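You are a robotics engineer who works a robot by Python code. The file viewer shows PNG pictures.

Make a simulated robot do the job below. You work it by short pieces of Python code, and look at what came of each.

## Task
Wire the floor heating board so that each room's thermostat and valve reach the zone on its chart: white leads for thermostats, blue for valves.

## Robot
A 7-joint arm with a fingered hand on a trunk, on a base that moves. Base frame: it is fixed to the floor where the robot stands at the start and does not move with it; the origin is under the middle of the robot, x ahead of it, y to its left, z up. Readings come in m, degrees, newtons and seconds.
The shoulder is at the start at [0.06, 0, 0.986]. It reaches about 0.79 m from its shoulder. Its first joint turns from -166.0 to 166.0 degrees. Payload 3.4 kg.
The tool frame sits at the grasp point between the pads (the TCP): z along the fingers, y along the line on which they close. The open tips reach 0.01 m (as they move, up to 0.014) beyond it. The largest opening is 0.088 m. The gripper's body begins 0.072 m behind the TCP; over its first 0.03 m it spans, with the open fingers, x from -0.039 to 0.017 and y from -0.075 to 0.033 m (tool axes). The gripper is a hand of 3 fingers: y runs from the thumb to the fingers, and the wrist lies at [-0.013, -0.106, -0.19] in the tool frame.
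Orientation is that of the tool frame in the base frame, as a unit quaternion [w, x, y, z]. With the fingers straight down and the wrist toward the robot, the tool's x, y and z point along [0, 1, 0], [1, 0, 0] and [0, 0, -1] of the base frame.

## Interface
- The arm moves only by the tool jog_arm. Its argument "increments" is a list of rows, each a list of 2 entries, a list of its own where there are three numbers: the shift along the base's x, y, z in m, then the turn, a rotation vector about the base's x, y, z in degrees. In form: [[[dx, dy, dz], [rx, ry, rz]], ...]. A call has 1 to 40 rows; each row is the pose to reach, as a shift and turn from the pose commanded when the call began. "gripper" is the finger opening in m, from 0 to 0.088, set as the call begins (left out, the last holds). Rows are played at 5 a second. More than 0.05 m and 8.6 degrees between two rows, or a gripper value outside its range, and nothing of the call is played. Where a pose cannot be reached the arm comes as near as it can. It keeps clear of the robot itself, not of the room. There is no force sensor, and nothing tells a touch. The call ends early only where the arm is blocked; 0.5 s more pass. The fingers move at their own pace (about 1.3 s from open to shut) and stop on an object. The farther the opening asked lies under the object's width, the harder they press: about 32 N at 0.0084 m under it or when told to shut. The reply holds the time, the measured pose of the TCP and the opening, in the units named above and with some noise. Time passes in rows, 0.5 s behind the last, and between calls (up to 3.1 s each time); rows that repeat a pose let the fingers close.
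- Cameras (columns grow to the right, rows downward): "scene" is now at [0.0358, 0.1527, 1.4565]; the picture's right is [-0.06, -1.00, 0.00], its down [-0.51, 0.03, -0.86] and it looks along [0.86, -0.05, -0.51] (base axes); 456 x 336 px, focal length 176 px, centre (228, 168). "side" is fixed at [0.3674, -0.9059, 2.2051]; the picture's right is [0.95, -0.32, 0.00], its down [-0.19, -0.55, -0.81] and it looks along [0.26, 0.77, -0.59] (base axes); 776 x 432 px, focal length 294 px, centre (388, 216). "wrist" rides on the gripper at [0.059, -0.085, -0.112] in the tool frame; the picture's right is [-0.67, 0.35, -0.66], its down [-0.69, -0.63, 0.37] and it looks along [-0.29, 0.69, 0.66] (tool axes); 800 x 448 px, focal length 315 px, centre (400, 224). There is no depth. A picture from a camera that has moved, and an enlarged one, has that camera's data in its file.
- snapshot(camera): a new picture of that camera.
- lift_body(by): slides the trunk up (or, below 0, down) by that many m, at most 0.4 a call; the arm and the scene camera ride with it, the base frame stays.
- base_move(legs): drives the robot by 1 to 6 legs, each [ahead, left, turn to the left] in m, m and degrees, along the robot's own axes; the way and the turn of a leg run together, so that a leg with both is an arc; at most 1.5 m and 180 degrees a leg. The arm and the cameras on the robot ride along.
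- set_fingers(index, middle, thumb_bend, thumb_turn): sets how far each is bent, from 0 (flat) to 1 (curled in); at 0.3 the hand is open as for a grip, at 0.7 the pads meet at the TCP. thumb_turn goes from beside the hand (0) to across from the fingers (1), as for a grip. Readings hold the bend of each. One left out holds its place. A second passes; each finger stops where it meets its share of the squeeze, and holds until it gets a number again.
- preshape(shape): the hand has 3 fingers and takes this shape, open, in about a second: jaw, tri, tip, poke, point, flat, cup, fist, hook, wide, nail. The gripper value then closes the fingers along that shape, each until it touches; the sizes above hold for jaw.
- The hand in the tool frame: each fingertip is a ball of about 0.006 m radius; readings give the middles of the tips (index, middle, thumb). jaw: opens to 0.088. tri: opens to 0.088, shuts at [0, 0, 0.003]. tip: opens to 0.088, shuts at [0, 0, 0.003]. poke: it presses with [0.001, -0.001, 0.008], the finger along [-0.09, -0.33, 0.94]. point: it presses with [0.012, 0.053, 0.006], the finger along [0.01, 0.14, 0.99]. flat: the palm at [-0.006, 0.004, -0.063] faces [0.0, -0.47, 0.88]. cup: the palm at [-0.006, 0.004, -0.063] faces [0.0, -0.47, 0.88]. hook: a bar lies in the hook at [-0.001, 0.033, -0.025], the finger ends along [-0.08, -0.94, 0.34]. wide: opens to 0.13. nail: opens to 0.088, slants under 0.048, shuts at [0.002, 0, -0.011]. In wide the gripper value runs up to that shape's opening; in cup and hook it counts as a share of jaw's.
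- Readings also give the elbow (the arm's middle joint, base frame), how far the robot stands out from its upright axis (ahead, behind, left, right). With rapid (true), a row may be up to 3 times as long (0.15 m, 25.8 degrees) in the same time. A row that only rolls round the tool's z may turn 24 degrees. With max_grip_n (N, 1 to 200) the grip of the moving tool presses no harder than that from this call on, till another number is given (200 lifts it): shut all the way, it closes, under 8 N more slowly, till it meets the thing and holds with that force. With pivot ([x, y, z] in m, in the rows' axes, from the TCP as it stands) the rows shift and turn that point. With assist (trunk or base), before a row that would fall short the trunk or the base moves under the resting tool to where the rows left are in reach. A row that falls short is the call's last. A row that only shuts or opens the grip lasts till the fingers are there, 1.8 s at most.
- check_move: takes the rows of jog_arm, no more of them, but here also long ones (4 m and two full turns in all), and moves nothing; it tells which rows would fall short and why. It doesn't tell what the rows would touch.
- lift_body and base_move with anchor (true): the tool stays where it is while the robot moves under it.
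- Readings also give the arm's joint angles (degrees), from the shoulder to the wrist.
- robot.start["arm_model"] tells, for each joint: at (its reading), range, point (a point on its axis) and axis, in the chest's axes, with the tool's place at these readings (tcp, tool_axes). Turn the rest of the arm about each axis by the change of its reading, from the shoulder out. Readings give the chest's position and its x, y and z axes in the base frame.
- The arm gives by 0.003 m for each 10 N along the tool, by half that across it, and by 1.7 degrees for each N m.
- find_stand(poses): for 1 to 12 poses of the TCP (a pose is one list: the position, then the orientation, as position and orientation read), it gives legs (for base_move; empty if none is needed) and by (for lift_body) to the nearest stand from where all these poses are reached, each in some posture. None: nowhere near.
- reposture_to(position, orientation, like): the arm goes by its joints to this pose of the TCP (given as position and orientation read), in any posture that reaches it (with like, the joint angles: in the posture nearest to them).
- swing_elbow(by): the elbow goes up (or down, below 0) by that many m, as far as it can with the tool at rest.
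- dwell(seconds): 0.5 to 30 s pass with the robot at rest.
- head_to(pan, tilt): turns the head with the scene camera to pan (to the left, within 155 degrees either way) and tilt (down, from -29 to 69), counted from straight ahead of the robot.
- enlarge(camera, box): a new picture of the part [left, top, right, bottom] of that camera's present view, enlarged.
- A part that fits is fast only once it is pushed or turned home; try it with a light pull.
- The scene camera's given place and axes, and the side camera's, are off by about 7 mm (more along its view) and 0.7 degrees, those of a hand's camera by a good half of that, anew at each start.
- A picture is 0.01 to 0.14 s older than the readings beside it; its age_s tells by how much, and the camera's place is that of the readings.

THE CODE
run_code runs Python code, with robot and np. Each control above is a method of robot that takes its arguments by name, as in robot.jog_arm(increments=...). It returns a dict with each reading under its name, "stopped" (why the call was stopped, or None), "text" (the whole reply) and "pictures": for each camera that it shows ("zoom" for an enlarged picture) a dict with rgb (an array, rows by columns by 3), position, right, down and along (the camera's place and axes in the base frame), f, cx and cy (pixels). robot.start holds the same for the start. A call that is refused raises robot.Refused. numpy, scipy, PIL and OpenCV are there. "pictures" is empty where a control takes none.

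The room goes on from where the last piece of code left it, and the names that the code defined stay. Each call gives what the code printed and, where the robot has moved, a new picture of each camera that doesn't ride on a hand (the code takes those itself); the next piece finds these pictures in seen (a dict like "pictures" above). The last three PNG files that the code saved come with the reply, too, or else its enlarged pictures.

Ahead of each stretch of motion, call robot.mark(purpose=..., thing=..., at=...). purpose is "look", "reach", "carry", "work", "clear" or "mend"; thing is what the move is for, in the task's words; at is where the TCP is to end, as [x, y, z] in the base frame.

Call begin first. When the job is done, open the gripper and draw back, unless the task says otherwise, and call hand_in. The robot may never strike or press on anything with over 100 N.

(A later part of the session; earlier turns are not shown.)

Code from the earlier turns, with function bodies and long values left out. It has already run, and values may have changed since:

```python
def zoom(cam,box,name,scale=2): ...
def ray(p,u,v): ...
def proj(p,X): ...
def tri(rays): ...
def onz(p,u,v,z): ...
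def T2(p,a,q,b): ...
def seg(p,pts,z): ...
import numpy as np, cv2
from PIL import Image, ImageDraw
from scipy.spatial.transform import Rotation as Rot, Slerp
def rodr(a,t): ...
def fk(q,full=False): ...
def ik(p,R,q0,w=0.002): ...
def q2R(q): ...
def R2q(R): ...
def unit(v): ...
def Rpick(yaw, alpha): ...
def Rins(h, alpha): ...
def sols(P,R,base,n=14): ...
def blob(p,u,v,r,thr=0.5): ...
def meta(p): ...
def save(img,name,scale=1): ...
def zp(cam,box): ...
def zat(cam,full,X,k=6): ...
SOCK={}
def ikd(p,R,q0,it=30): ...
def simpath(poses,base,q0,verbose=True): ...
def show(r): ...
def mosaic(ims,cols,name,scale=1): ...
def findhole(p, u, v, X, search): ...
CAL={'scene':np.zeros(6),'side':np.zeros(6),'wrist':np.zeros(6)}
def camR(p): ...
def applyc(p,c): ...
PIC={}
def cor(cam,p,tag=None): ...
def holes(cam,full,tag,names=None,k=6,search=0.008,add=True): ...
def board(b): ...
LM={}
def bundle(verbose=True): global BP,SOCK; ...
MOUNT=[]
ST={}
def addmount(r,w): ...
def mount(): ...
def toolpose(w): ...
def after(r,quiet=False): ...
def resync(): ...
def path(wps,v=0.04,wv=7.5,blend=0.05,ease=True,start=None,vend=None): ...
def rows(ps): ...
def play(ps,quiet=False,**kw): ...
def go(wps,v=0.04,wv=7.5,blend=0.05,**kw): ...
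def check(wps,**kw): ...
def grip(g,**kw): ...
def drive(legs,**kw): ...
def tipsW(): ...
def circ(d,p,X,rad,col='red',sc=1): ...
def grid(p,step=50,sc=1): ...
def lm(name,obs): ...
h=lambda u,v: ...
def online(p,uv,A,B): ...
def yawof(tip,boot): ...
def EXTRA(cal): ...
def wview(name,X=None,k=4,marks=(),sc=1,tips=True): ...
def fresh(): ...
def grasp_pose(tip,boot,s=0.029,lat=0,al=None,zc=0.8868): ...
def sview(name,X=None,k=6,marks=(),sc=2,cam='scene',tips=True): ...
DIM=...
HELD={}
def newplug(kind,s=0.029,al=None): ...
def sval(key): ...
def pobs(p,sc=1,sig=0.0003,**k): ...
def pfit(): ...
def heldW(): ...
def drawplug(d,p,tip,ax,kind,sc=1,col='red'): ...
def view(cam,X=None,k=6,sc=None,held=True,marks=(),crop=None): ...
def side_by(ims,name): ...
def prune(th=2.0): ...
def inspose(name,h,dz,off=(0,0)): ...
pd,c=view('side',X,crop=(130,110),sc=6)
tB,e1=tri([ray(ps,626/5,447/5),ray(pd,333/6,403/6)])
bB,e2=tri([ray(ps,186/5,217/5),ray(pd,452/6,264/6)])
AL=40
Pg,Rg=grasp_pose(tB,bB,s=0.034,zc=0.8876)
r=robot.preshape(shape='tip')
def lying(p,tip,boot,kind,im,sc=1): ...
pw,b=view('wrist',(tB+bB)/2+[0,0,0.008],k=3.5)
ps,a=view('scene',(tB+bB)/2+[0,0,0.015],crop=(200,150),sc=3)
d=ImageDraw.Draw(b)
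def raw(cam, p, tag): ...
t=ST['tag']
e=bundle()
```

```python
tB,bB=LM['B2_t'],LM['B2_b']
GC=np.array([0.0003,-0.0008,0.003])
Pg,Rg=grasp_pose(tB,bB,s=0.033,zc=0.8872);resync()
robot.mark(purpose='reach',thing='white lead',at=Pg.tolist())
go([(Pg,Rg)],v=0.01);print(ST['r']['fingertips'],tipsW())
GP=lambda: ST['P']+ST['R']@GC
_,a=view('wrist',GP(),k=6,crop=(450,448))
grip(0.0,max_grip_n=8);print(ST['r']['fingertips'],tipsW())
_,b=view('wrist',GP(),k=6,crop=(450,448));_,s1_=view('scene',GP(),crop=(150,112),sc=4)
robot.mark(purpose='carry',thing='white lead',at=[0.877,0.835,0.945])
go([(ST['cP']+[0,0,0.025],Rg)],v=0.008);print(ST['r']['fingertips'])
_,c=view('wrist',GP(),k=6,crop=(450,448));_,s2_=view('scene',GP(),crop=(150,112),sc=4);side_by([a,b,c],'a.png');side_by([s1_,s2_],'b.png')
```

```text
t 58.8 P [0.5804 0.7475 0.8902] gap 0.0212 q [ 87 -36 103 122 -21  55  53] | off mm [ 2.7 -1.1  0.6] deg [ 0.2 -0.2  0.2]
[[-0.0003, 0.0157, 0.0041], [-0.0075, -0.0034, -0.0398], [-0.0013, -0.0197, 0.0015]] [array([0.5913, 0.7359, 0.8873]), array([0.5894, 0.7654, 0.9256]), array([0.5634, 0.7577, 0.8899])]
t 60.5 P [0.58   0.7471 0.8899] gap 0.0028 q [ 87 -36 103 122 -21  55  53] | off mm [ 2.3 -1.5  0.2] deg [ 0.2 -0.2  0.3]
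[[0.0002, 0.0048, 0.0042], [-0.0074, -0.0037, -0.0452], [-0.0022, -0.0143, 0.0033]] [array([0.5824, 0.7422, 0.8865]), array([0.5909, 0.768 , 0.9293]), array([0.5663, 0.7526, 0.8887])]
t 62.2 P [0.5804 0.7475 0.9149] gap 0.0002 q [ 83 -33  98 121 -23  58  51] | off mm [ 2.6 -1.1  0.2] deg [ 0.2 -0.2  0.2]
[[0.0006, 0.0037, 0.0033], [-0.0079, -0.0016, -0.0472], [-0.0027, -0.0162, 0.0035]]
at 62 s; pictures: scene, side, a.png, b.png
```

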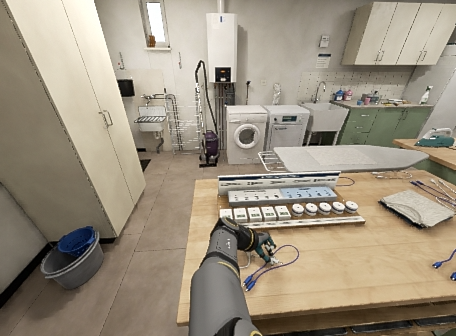

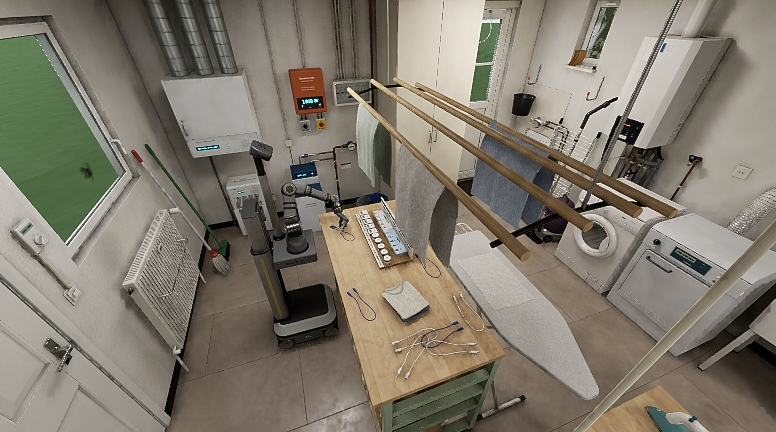

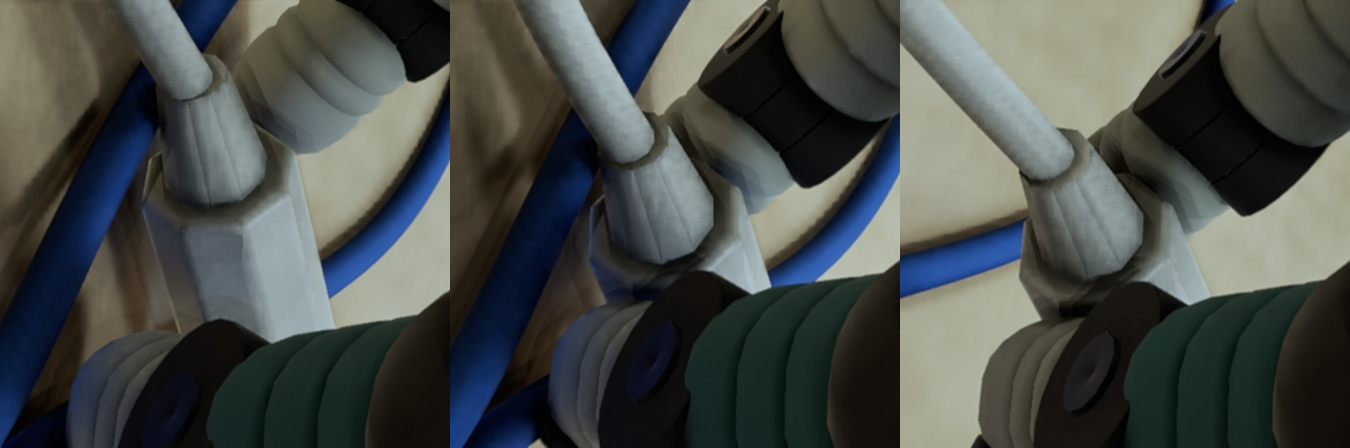

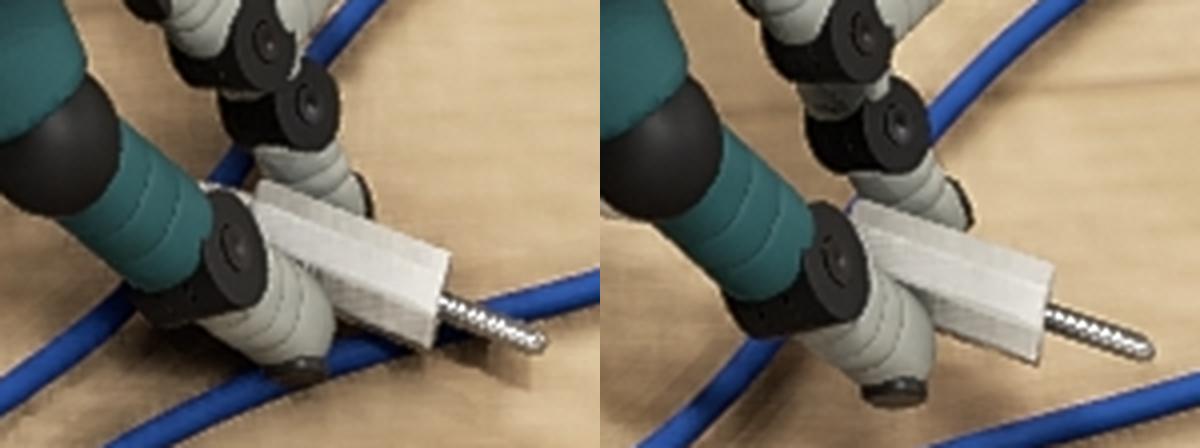

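```python
R1=Rins(55,AL)
wp=[(np.array([0.62,0.77,1.0]),Slerp([0,1],Rot.from_matrix([ST['cR'],R1]))(0.4).as_matrix()),(np.array([0.76,0.81,1.06]),R1)]
r=check(wp,v=0.03,wv=6)
if 'every row' in r['text']:
    go(wp,v=0.03,wv=6,blend=0.04);print(ST['r']['fingertips'])
    pw,b=view('wrist',GP(),k=5,crop=(500,448));ps,a=view('scene',GP(),crop=(150,150),sc=4);side_by([a,b],'a.png')
```

```text
every row is in reach
fingertips at the last pose, as now bent (base frame): [[0.768, 0.807, 1.058], [0.738, 0.775, 1.084], [0.751, 0.817, 1.056]]
t 66.1 P [0.7616 0.8063 1.0576] gap 0.0027 q [ 30  -3  28 113  50  16   8] | off mm [ 1.6 -3.7 -2.4] deg [-0.5 -0.5  0.2]
[[0.0007, 0.0058, 0.0039], [-0.007, -0.0025, -0.0462], [-0.0013, -0.0145, 0.0033]]
at 66 s; pictures: scene, side, a.png
```

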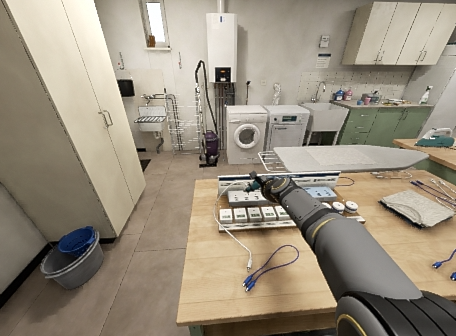

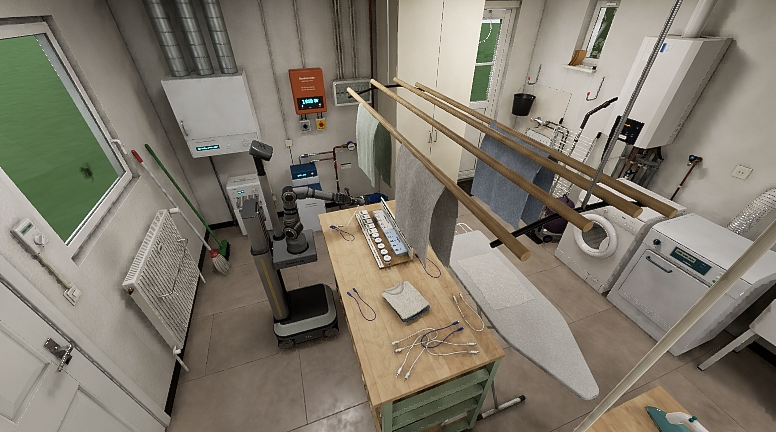

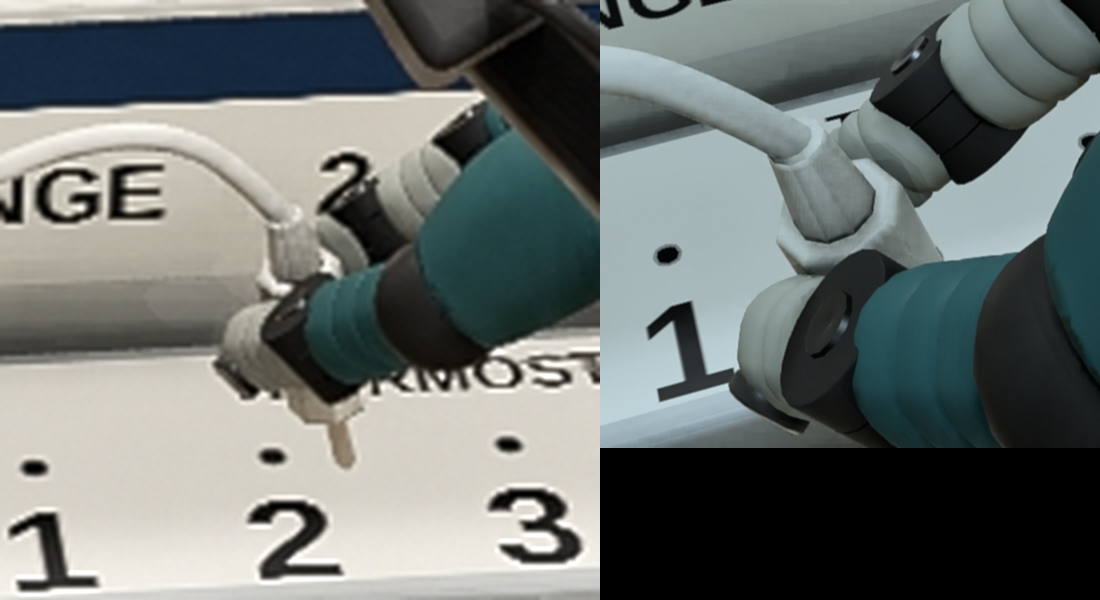

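```python
print(ST['P'],fresh())
res,_=holes('wrist',ST['w'],ST['tag'],names=['ZT1','ZT2','ZT3','T1','T2','T3'],k=4,search=0.004);print([o[3] for o in res])
res,_=holes('scene',ST['sc'],ST['tag'],names=['ZT1','ZT2','ZT3','T1','T2','T3','T4'],search=0.004);print([o[3] for o in res])
e=prune(3)
pw,b=view('wrist',GP(),k=5,crop=(500,448));ps,a=view('scene',GP(),crop=(150,150),sc=4);side_by([a,b],'a.png')
```

```text
[0.7616 0.8063 1.0576] [0.7617 0.8064 1.0576]
['ZT1', 'T1', 'T2', 'T3']
['ZT1', 'ZT2', 'ZT3', 'T1', 'T2', 'T3', 'T4']
dropped []
board [ 0.8803  0.6208  0.0188 -0.095  -0.1072  0.9315  0.9255  0.9397  0.046   0.059   0.123  -0.123   0.1501 -0.1501] 
 sd [0.0006 0.0002 0.0005 0.0001 0.0001 0.0004 0.0004 0.0004 0.     0.     0.0001 0.0001 0.0001 0.0001]
scene mm [-1.8  3.5  8.8] deg [ 0.08 -0.38 -0.31] sd [0.4 0.7 0.7] [0.06 0.03 0.02]
side mm [-5.7 -0.6  6.6] deg [ 0.08 -0.08 -0.01] sd [1.9 1.9 1.9] [0.05 0.05 0.06]
wrist mm [-1.8  3.1 -6.1] deg [-0.47 -0.39  0.1 ] sd [0.3 0.3 0.6] [0.03 0.03 0.03]
('scene', 27) 1 rms 1.40 max 1.73 [-0.   0.1 -0. ] [-0.01 -0.    0.  ]
('scene', 32) 7 rms 0.03 max 0.08 [-0. -0.  0.] [ 0. -0. -0.]
('wrist', 1) 17 rms 0.65 max 2.24 [-0.1  0.   0. ] [ 0.   -0.02  0.  ]
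('wrist', 13) 7 rms 0.16 max 0.32 [0.1 0.2 0.1] [-0.02  0.02 -0.01]
('wrist', 15) 1 rms 0.27 max 0.38 [ 0.   0.3 -0.1] [-0.01  0.   -0.  ]
('wrist', 2) 4 rms 1.16 max 1.98 [0.1 0.1 0. ] [-0.  0. -0.]
('wrist', 27) 2 rms 2.15 max 3.72 [ 0.1 -0.   0. ] [ 0.  0. -0.]
('wrist', 32) 4 rms 0.40 max 0.77 [-0.2 -0.4 -0.1] [ 0.02 -0.01  0.01]
side rms 0.41
at 66 s; pictures: a.png
```

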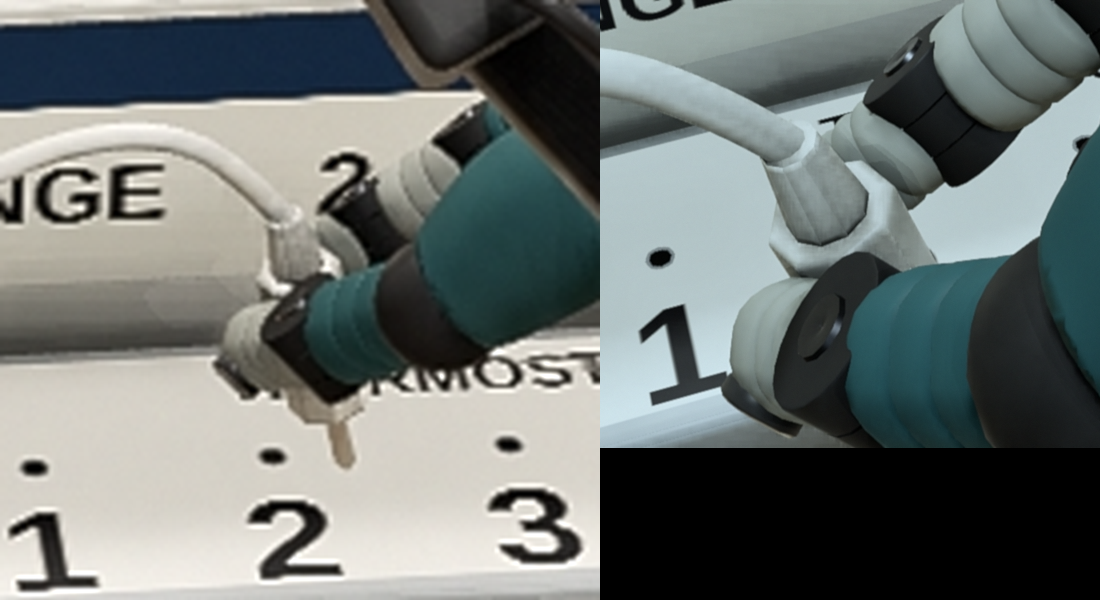

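```python
PNOISE=np.array([.0004]*3+[.0005]*3);e=bundle(False);print(CAL['wrist']*1e3,SOCK['ZT1'])
pw,b=view('wrist',GP(),k=5,crop=(500,448));ps,a=view('scene',GP(),crop=(150,150),sc=4);side_by([a,b],'a.png')
```

```text
[-1.5591  2.3376 -4.6229 -8.4257 -6.3254  2.0169] [0.8778 0.8356 0.9309]
at 66 s; pictures: a.png
```

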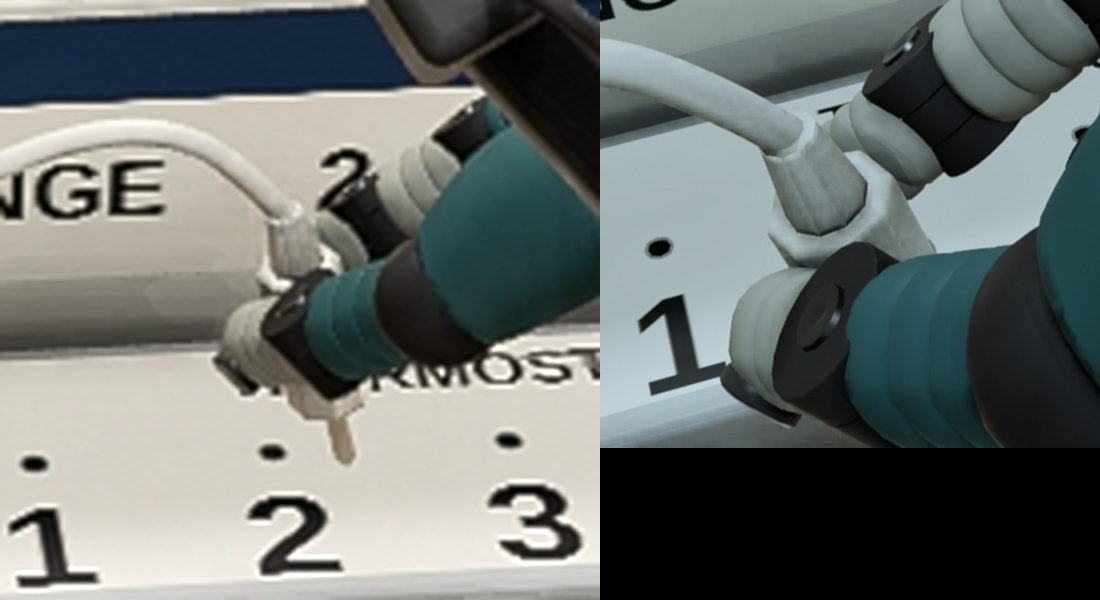

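```python
def repose(): ST['P'],ST['R']=toolpose(applyc(ST['w'],PIC.get(('wrist',ST['tag']),np.zeros(6))))
repose();newplug('w',s=0.033,al=30)
pobs(ps,4,tip=(348,464),boot=(285,217));pobs(pw,1,boot=(189,133),rear=(229,207));pfit()
print(heldW())
pw,b=view('wrist',GP(),k=5,crop=(500,448));ps,a=view('scene',GP(),crop=(150,150),sc=4);side_by([a,b],'a.png')
P1,R1=inspose('ZT1',55,0.008);print(P1,R1[:,2],R1[:,1])
```

```text
tip(tool) mm [-28.7   0.1  15. ] sd [0.4 0.8 0.7] side 7.9 pitch 1.8 deg s 30.7 res [-0.2  0.5 -0.2 -0.2  0.1  1.2 -0.  -1.5  0.3  1.7 -0.8  1.7  0.2]
(array([0.7583, 0.8009, 1.0268]), array([ 0.0056, -0.2519, -0.9677]))
[0.8816 0.8335 0.971 ] [ 0.4417  0.7654 -0.4681] [ 0.8194 -0.5566 -0.1369]
at 66 s; pictures: a.png
```

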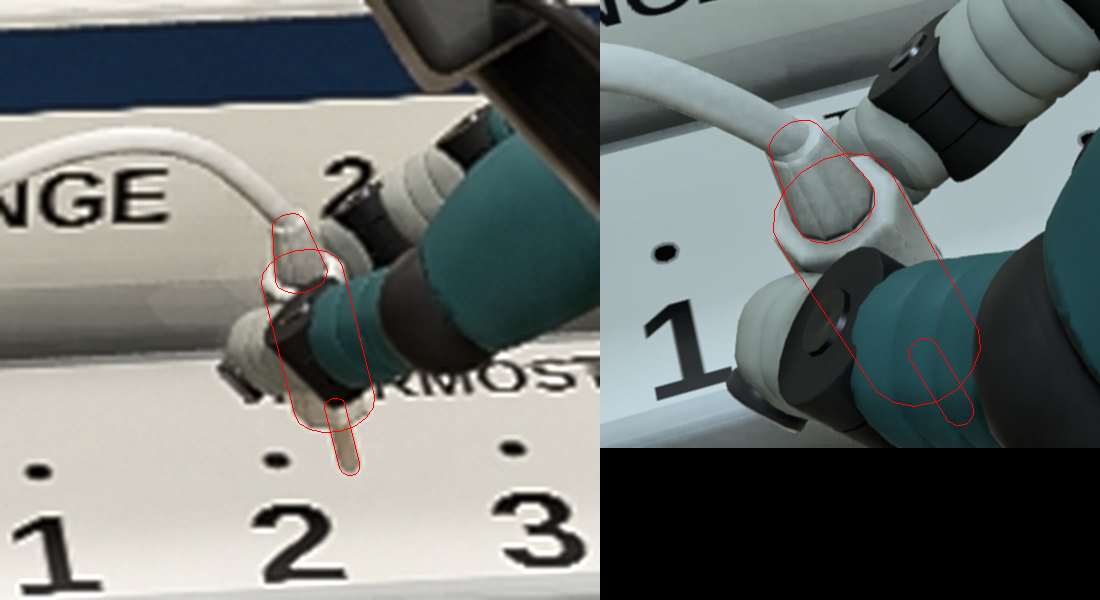

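```python
pd,c=view('side',crop=(110,100),sc=7,held=False);_,c2=view('side',crop=(110,100),sc=7);side_by([c,c2],'a.png')
```

```text
at 66 s; pictures: a.png
```

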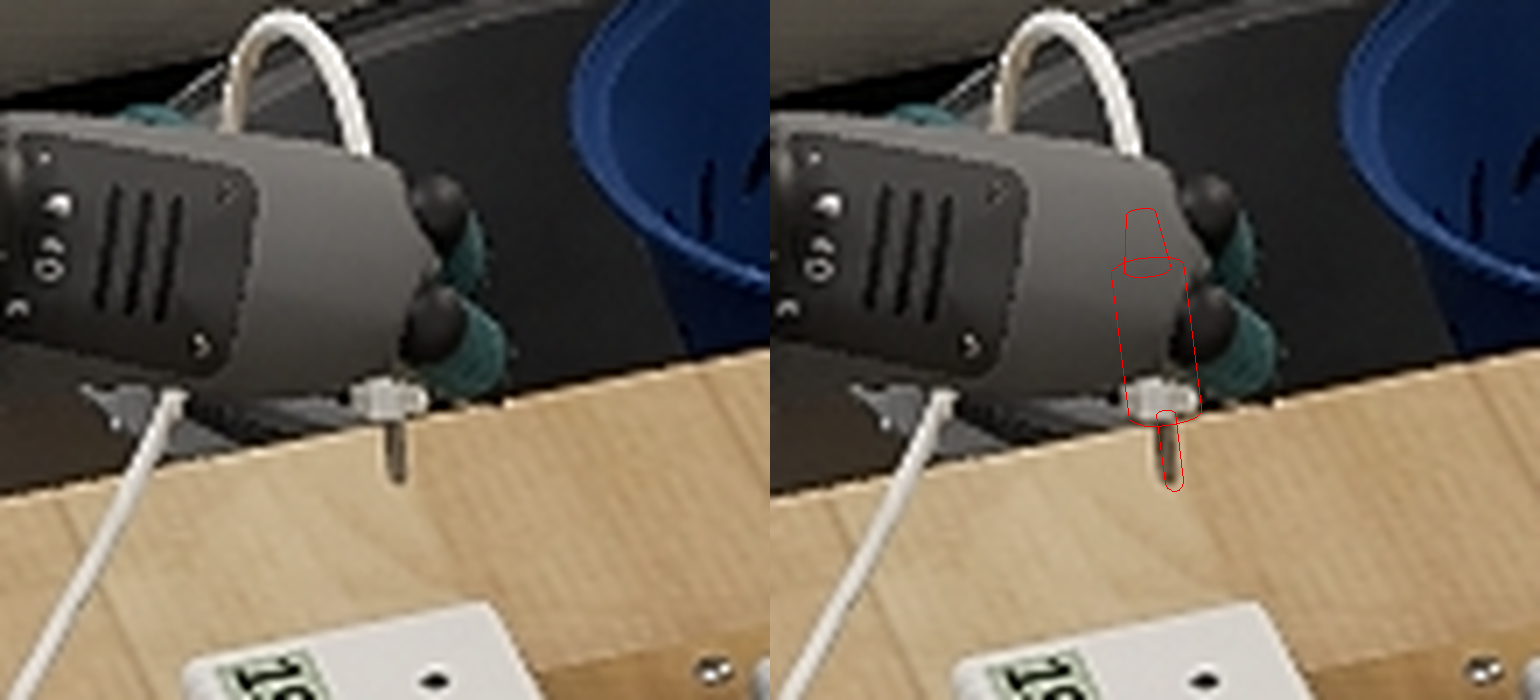

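```python
pobs(pd,7,sig=0.0004,tip=(399,487));pobs(pd,7,sig=0.0007,front=(390,408));pfit()
def bias(): return ST['P']-ST['cP'],ST['R']@ST['cR'].T
def unb(pose,f=1):
    dp,dR=bias();return pose[0]-dp*f,(dR.T if f else np.eye(3))@pose[1]
wp=[unb(inspose('ZT1',55,0.04),.5),unb(inspose('ZT1',55,0.006),.5)]
robot.mark(purpose='carry',thing='white lead',at=wp[-1][0].tolist())
go(wp,v=0.02,blend=0.02);print(ST['r']['fingertips'])
def look2(name,held=True,fn='a.png'):
    X=SOCK[name]+[0,0,0.012]
    ps,a=view('scene',X,crop=(100,110),sc=6,held=held,marks=[SOCK[name]]);pd,c=view('side',X,crop=(60,66),sc=10,held=held,marks=[SOCK[name]]);side_by([a,c],fn)
    t,d=heldW();print('tip-hole mm',np.round((t-SOCK[name])*1e3,1),'axis',d);return ps,pd
ps,pd=look2('ZT1')
pw,b=view('wrist',k=4);b.save('b.png')
```

```text
tip(tool) mm [-28.3  -0.8  14.2] sd [0.2 0.3 0.4] side 7.7 pitch 1.8 deg s 29.9 res [-0.2  0.5  0.  -0.8 -0.   1.3 -0.1 -1.2  0.3  0.1  0.1  0.5 -0.5  2.  -1.   1.7  0.2]
t 69.2 P [0.8848 0.8321 0.9683] gap 0.0035 q [33 39 43 90 55  1 -6] | off mm [ 3.3 -3.  -0.7] deg [-0.2 -0.5  0.1]
[[0.0013, 0.0049, 0.0046], [-0.007, -0.0025, -0.0462], [-0.0013, -0.0145, 0.0033]]
tip-hole mm [ 2.3 -1.3  6.1] axis [-0.0011  0.0041 -1.    ]
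at 69 s; pictures: scene, side, a.png, b.png
```

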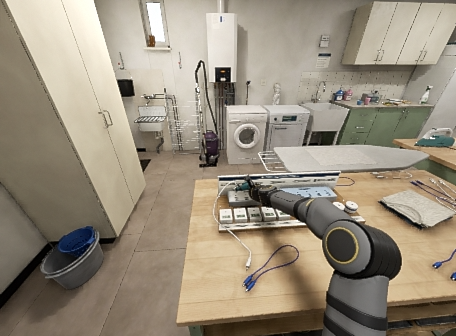

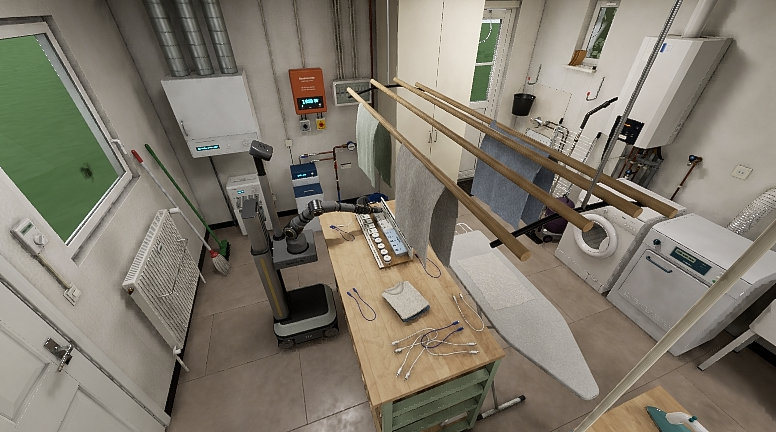

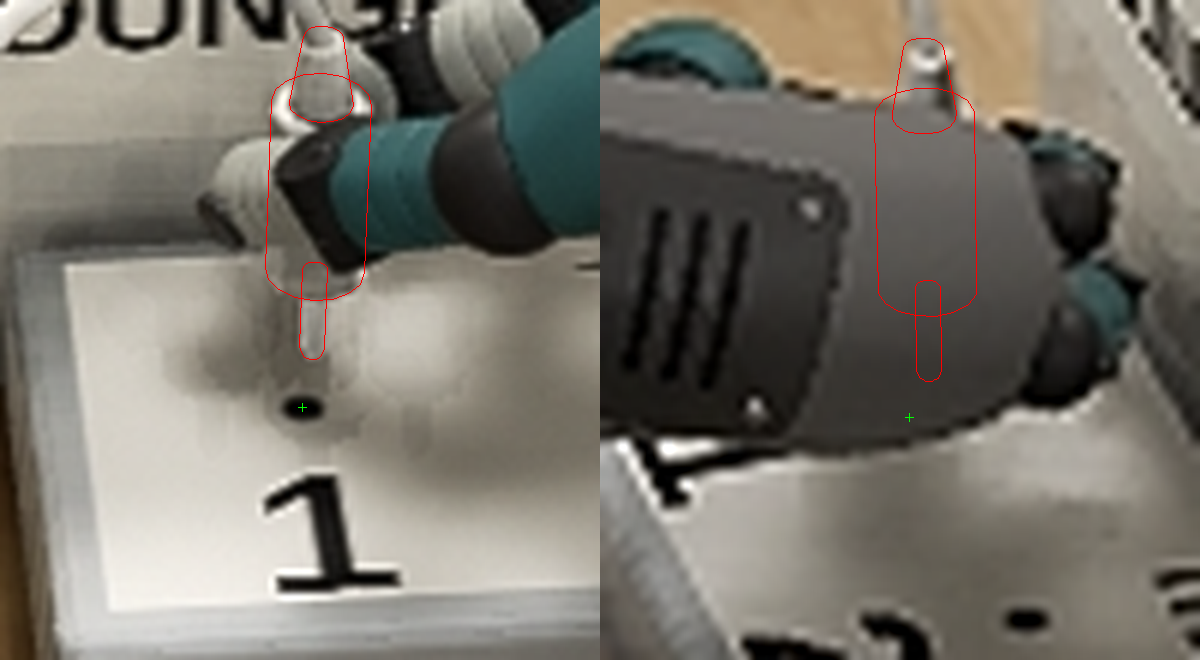

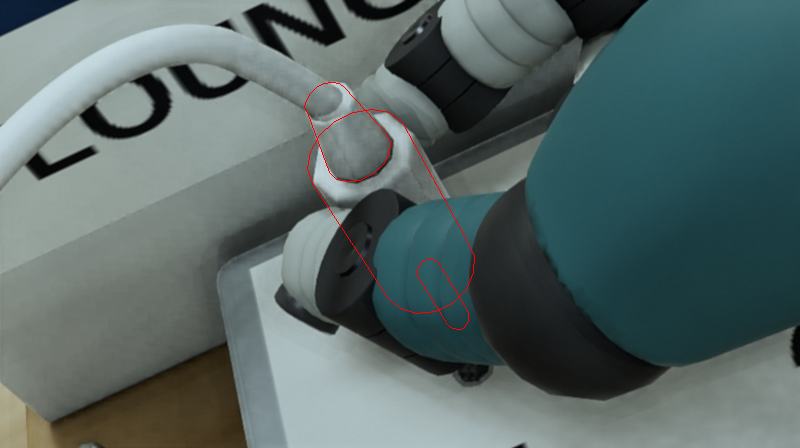

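```python
print(ST['P'],fresh())
def enh(im,lo=2,hi=98):
    a=np.array(im).astype(float);l,h_=np.percentile(a,[lo,hi]);return Image.fromarray(np.clip((a-l)/(h_-l)*255,0,255).astype(np.uint8))
ps,a=view('scene',SOCK['ZT1']+[0,0,0.008],crop=(44,50),sc=12,held=False);a=enh(a,12,99);a2=a.copy();drawplug(ImageDraw.Draw(a2),ps,*heldW(),'w',12)
pw,b=view('wrist',k=4.5,crop=(400,448),sc=1.3,marks=[SOCK['ZT1']]);side_by([a,a2,b],'a.png')
```

```text
[0.8848 0.8321 0.9683] [0.8848 0.8321 0.9683]
at 69 s; pictures: a.png
```

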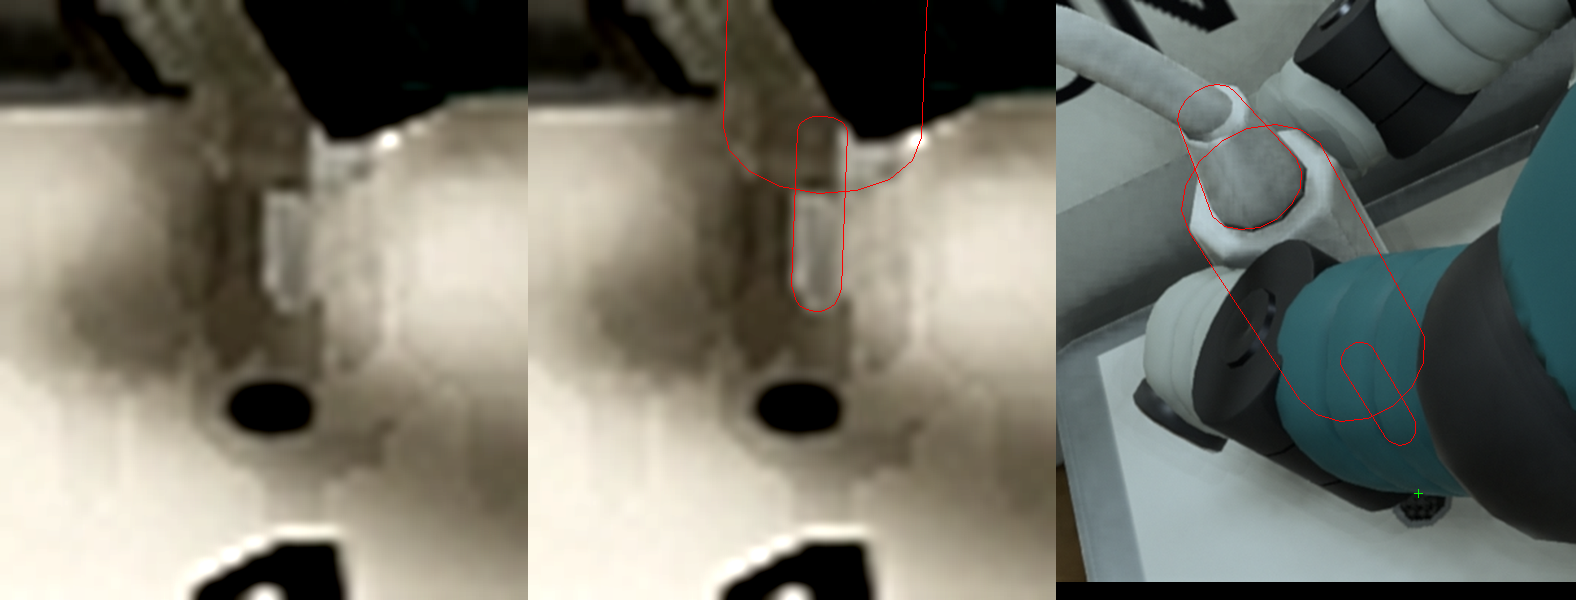

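```python
t,d=heldW();dP=SOCK['ZT1']-t;print(dP)
robot.mark(purpose='work',thing='white lead',at=(ST['P']+dP-[0,0,0.014]).tolist())
c0=ST['cP'].copy();R0=ST['cR']
dP[0]-=0.0004
play([(c0+dP*[1,1,0.3],R0),(c0+dP*[1,1,0.6],R0),(c0+dP*[1,1,.85],R0),(c0+dP-[0,0,0.001],R0),(c0+dP-[0,0,0.003],R0)]);print(ST['r']['fingertips'])
def look3(name,fn='a.png'):
    ps,a=view('scene',SOCK[name]+[0,0,0.012],crop=(50,64),sc=9,held=False);a=enh(a,8,99);a2=a.copy();drawplug(ImageDraw.Draw(a2),ps,*heldW(),HELD['kind'],9)
    pw,b=view('wrist',k=4.5,crop=(400,448),sc=1.28,marks=[SOCK[name]]);side_by([a,a2,b],fn)
    t,d=heldW();print('tip-hole mm',np.round((t-SOCK[name])*1e3,1),'axis',d);return ps,pw
ps,pw=look3('ZT1')
```

```text
[-0.0023  0.0013 -0.0061]
t 70.5 P [0.8815 0.8331 0.9608] gap 0.0035 q [36 41 48 92 54 -2 -7] | off mm [ 2.8 -3.3  0.9] deg [-0.2 -0.5  0.2]
[[0.0013, 0.0049, 0.0046], [-0.007, -0.0025, -0.0462], [-0.0013, -0.0145, 0.0033]]
tip-hole mm [-0.9 -0.3 -1.4] axis [ 0.0005  0.004  -1.    ]
at 71 s; pictures: scene, side, a.png
```

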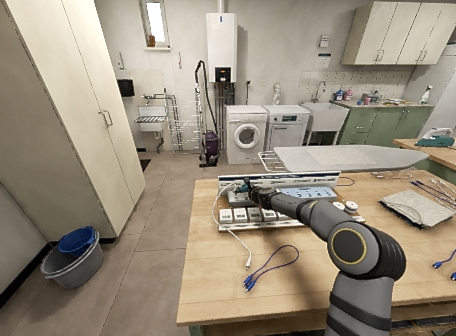

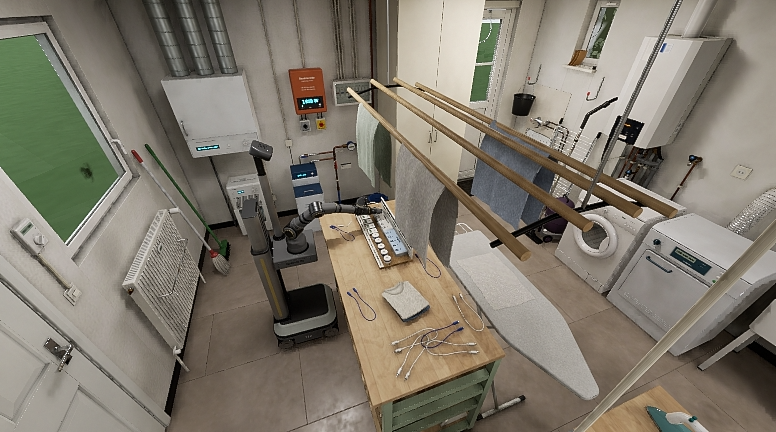

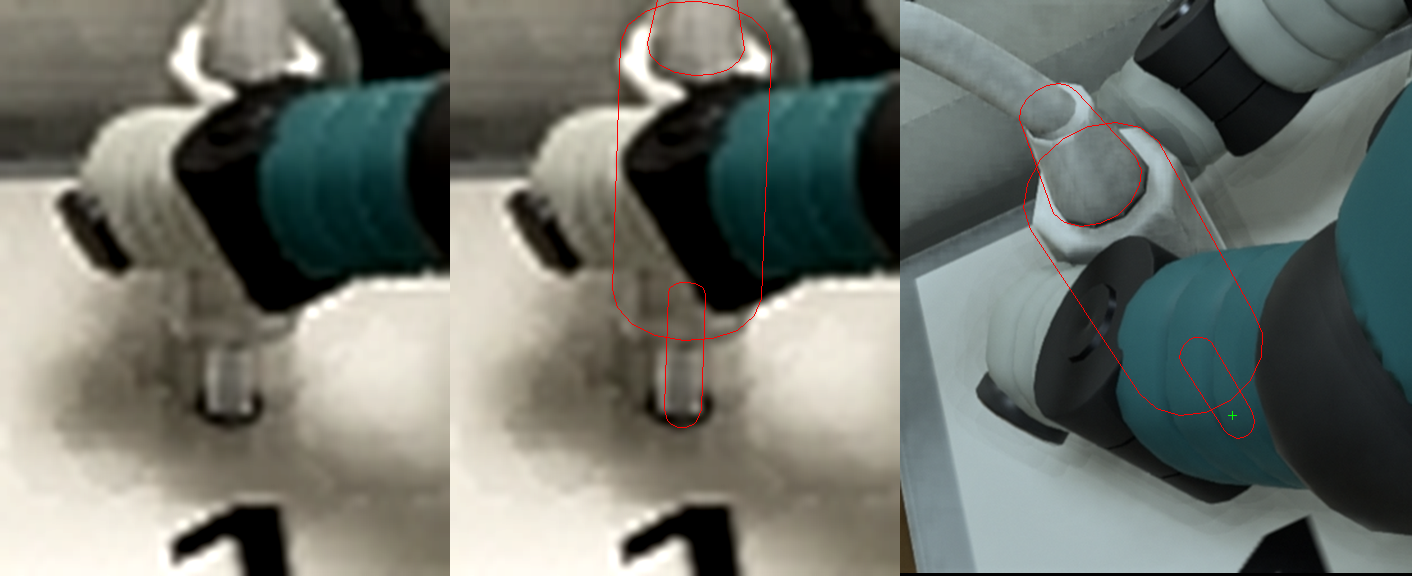

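```python
c0=ST['cP'].copy()
play([(c0+[0.0004,0,-z],R0) for z in (0.002,0.004,0.006,0.008,0.0095)]);print(ST['r']['fingertips'])
ps,pw=look3('ZT1')
```

```text
t 72.1 P [0.8816 0.8329 0.9527] gap 0.0014 q [38 43 51 92 52 -3 -8] | off mm [ 2.4 -3.5  2.3] deg [-0.1 -0.5  0. ]
[[0.001, 0.0043, 0.0041], [-0.0067, -0.002, -0.0491], [-0.0005, -0.0146, 0.002]]
tip-hole mm [-0.9 -0.4 -9.5] axis [-0.0009  0.0059 -1.    ]
at 72 s; pictures: scene, side, a.png
```

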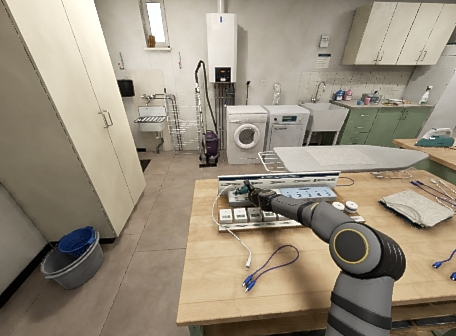

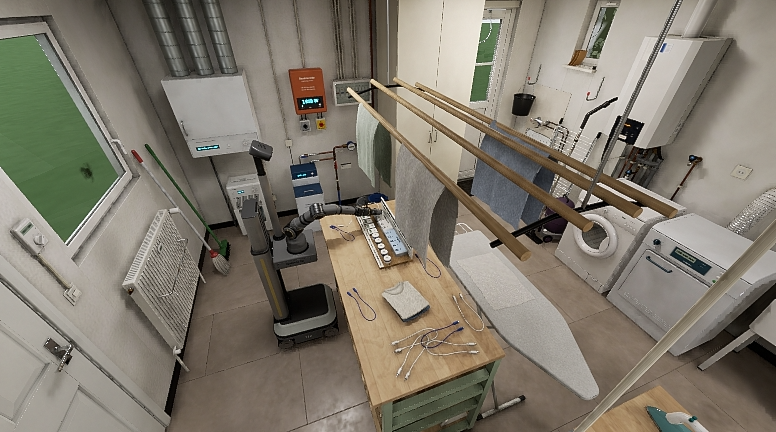

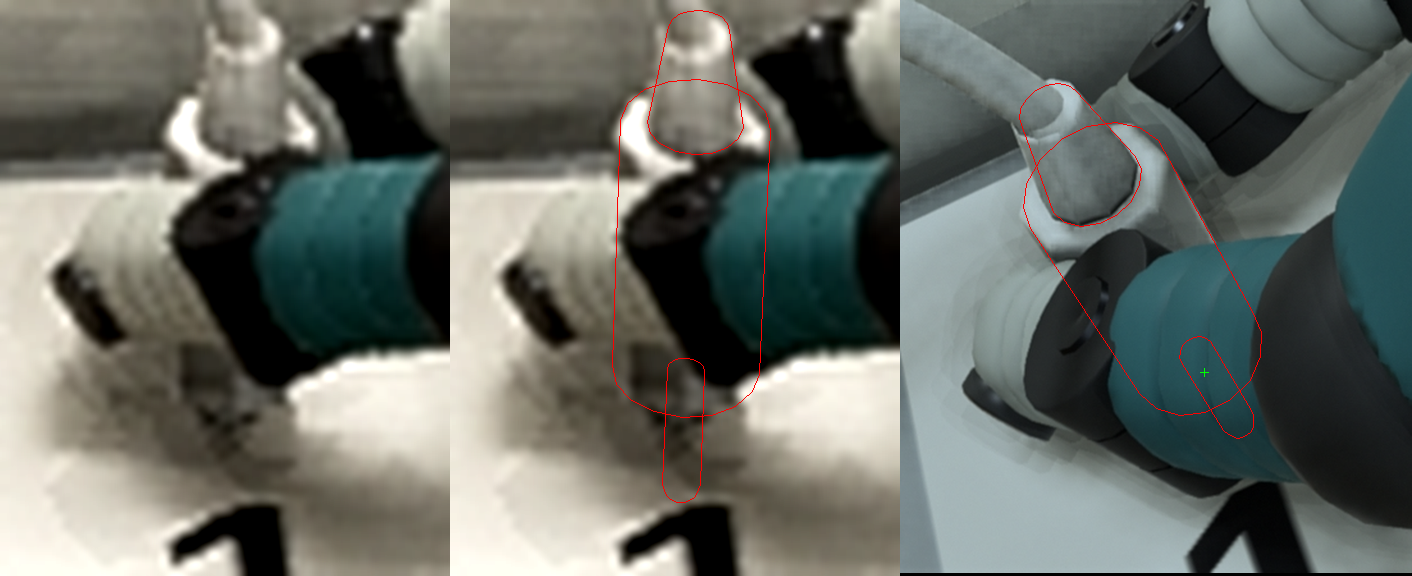

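```python
c0=ST['cP'].copy()
play([(c0+[0,0,-z],R0) for z in (0.001,0.003,0.005,0.0065,0.008)],max_grip_n=14);print(ST['r']['fingertips'])
ps,pw=look3('ZT1')
```

```text
t 73.4 P [0.8812 0.8346 0.9457] gap 0.0017 q [39 45 52 92 51 -4 -8] | off mm [ 2.1 -1.9  3.4] deg [-0.  -0.4  0.1]
[[0.0018, 0.0042, 0.0044], [-0.0067, -0.002, -0.0491], [-0.0003, -0.0131, 0.0033]]
tip-hole mm [ -1.3   1.2 -16.4] axis [-0.0022  0.007  -1.    ]
at 73 s; pictures: scene, side, a.png
```

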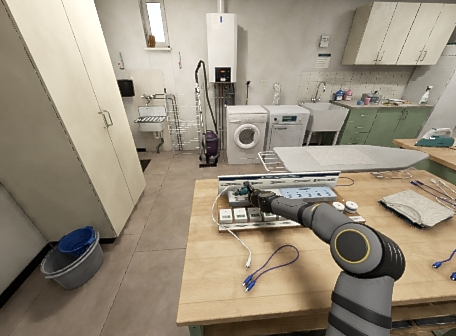

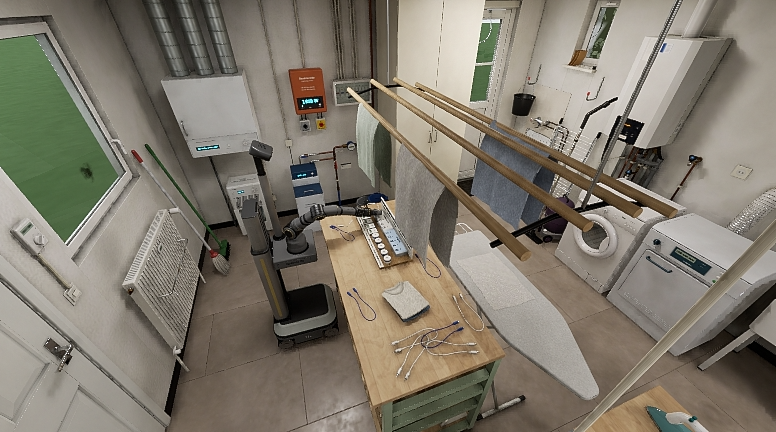

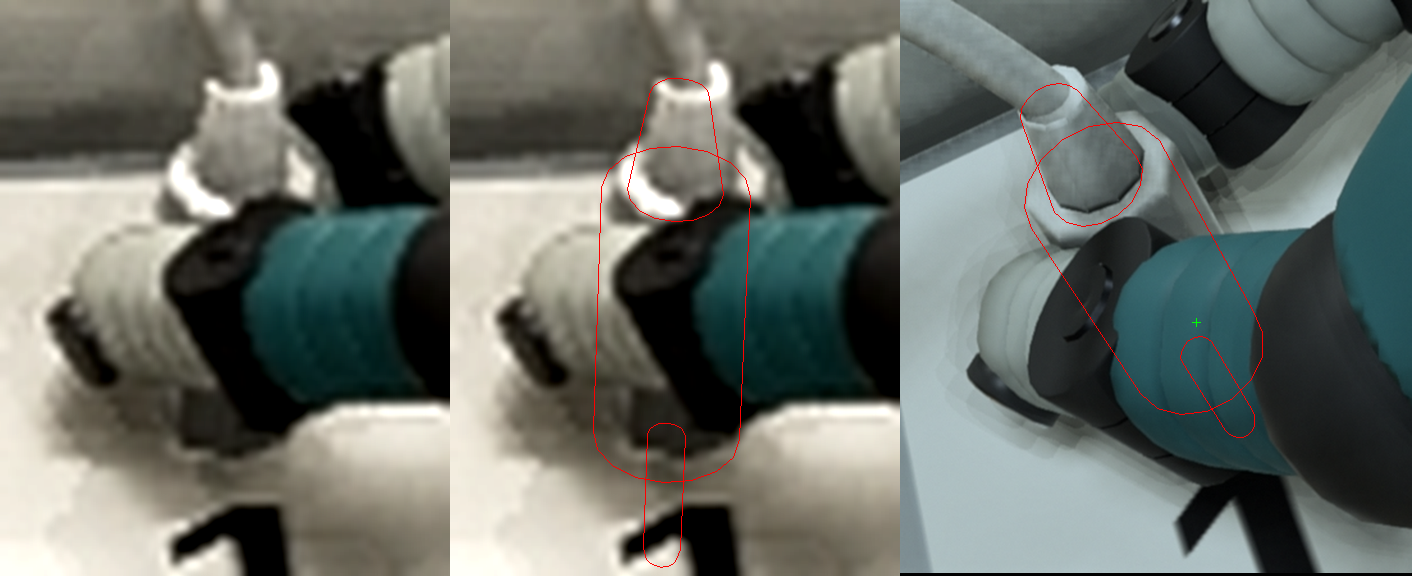

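```python
def seat(name,kind,fn='a.png',cams=('scene','wrist'),ret=False):
    X=SOCK[name]+[0,0,0.02];tip=SOCK[name]-[0,0,DIM[kind]['pin']];ims=[]
    for cam in cams:
        if cam=='scene': p,a=view('scene',X,crop=(56,80),sc=7,held=False);a=enh(a,3,99.5);s=7
        elif cam=='side': p,a=view('side',X,crop=(36,51),sc=11,held=False);a=enh(a,3,99.5);s=11
        else: p,a=view('wrist',X,k=4.5,crop=(400,448),sc=1.25,held=False);s=1.25
        drawplug(ImageDraw.Draw(a),p,tip,np.array([0,0,-1.]),kind,s,'lime');ims.append(a)
    if ret: return ims
    side_by(ims,fn)
fresh();i1=seat('ZT1','w',ret=True)
c0=ST['cP'].copy()
play([(c0+[0,0,z],R0) for z in (0.003,0.006,0.008,0.0095)],max_grip_n=8);print(ST['r']['fingertips'],heldW()[0]-SOCK['ZT1'])
i2=seat('ZT1','w',ret=True);side_by([i1[0],i2[0],i2[1]],'a.png')
```

```text
t 74.6 P [0.8831 0.8337 0.9486] gap 0.0000 q [37 43 50 92 52 -3 -8] | off mm [ 3.9 -2.8 -3.3] deg [-0.2 -0.   0.2]
[[0.0019, 0.0025, 0.0031], [-0.0067, -0.002, -0.0491], [-0.0014, -0.0146, 0.0038]] [ 0.0004  0.0002 -0.0136]
at 75 s; pictures: scene, side, a.png
```

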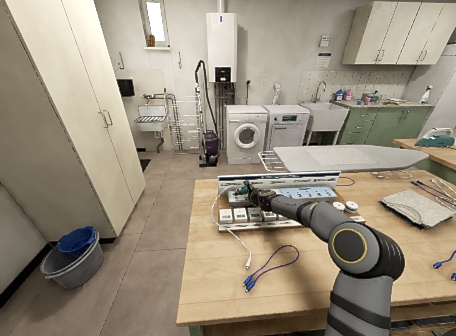

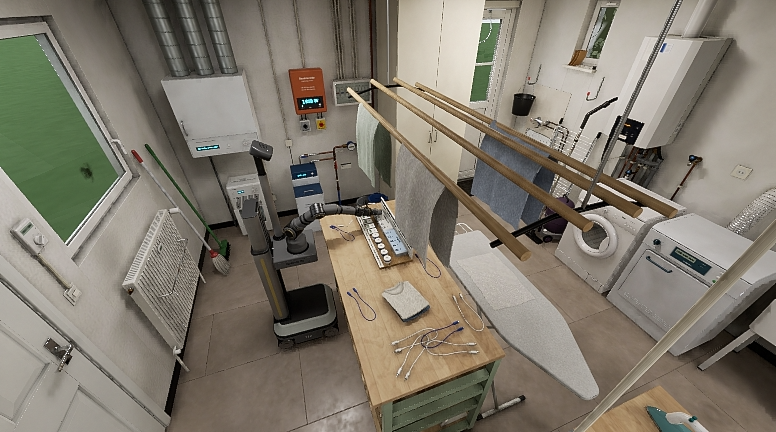

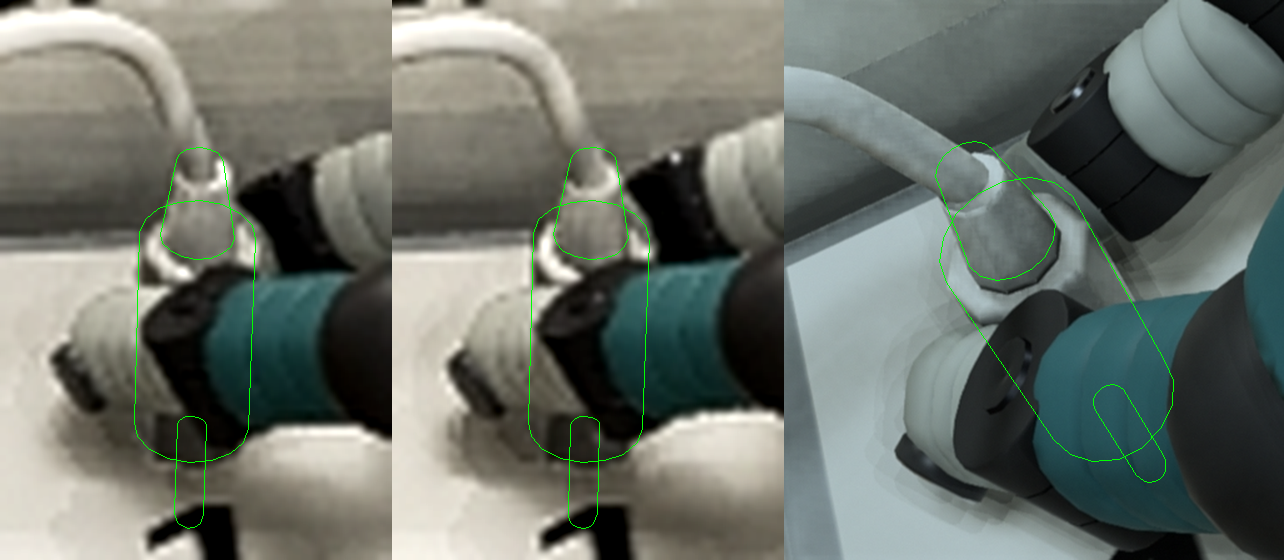

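```python
DONE={'ZT1':'w'}
X=onz(cor('scene',ST['sc']),249,264,0.888);print(X)
ps,a=view('scene',X,crop=(170,150),sc=4.5,held=False);pd,c=view('side',X,crop=(120,100),sc=6.5,held=False);side_by([a,c],'a.png')
```

```text
[0.58  0.821 0.888]
at 75 s; pictures: a.png
```

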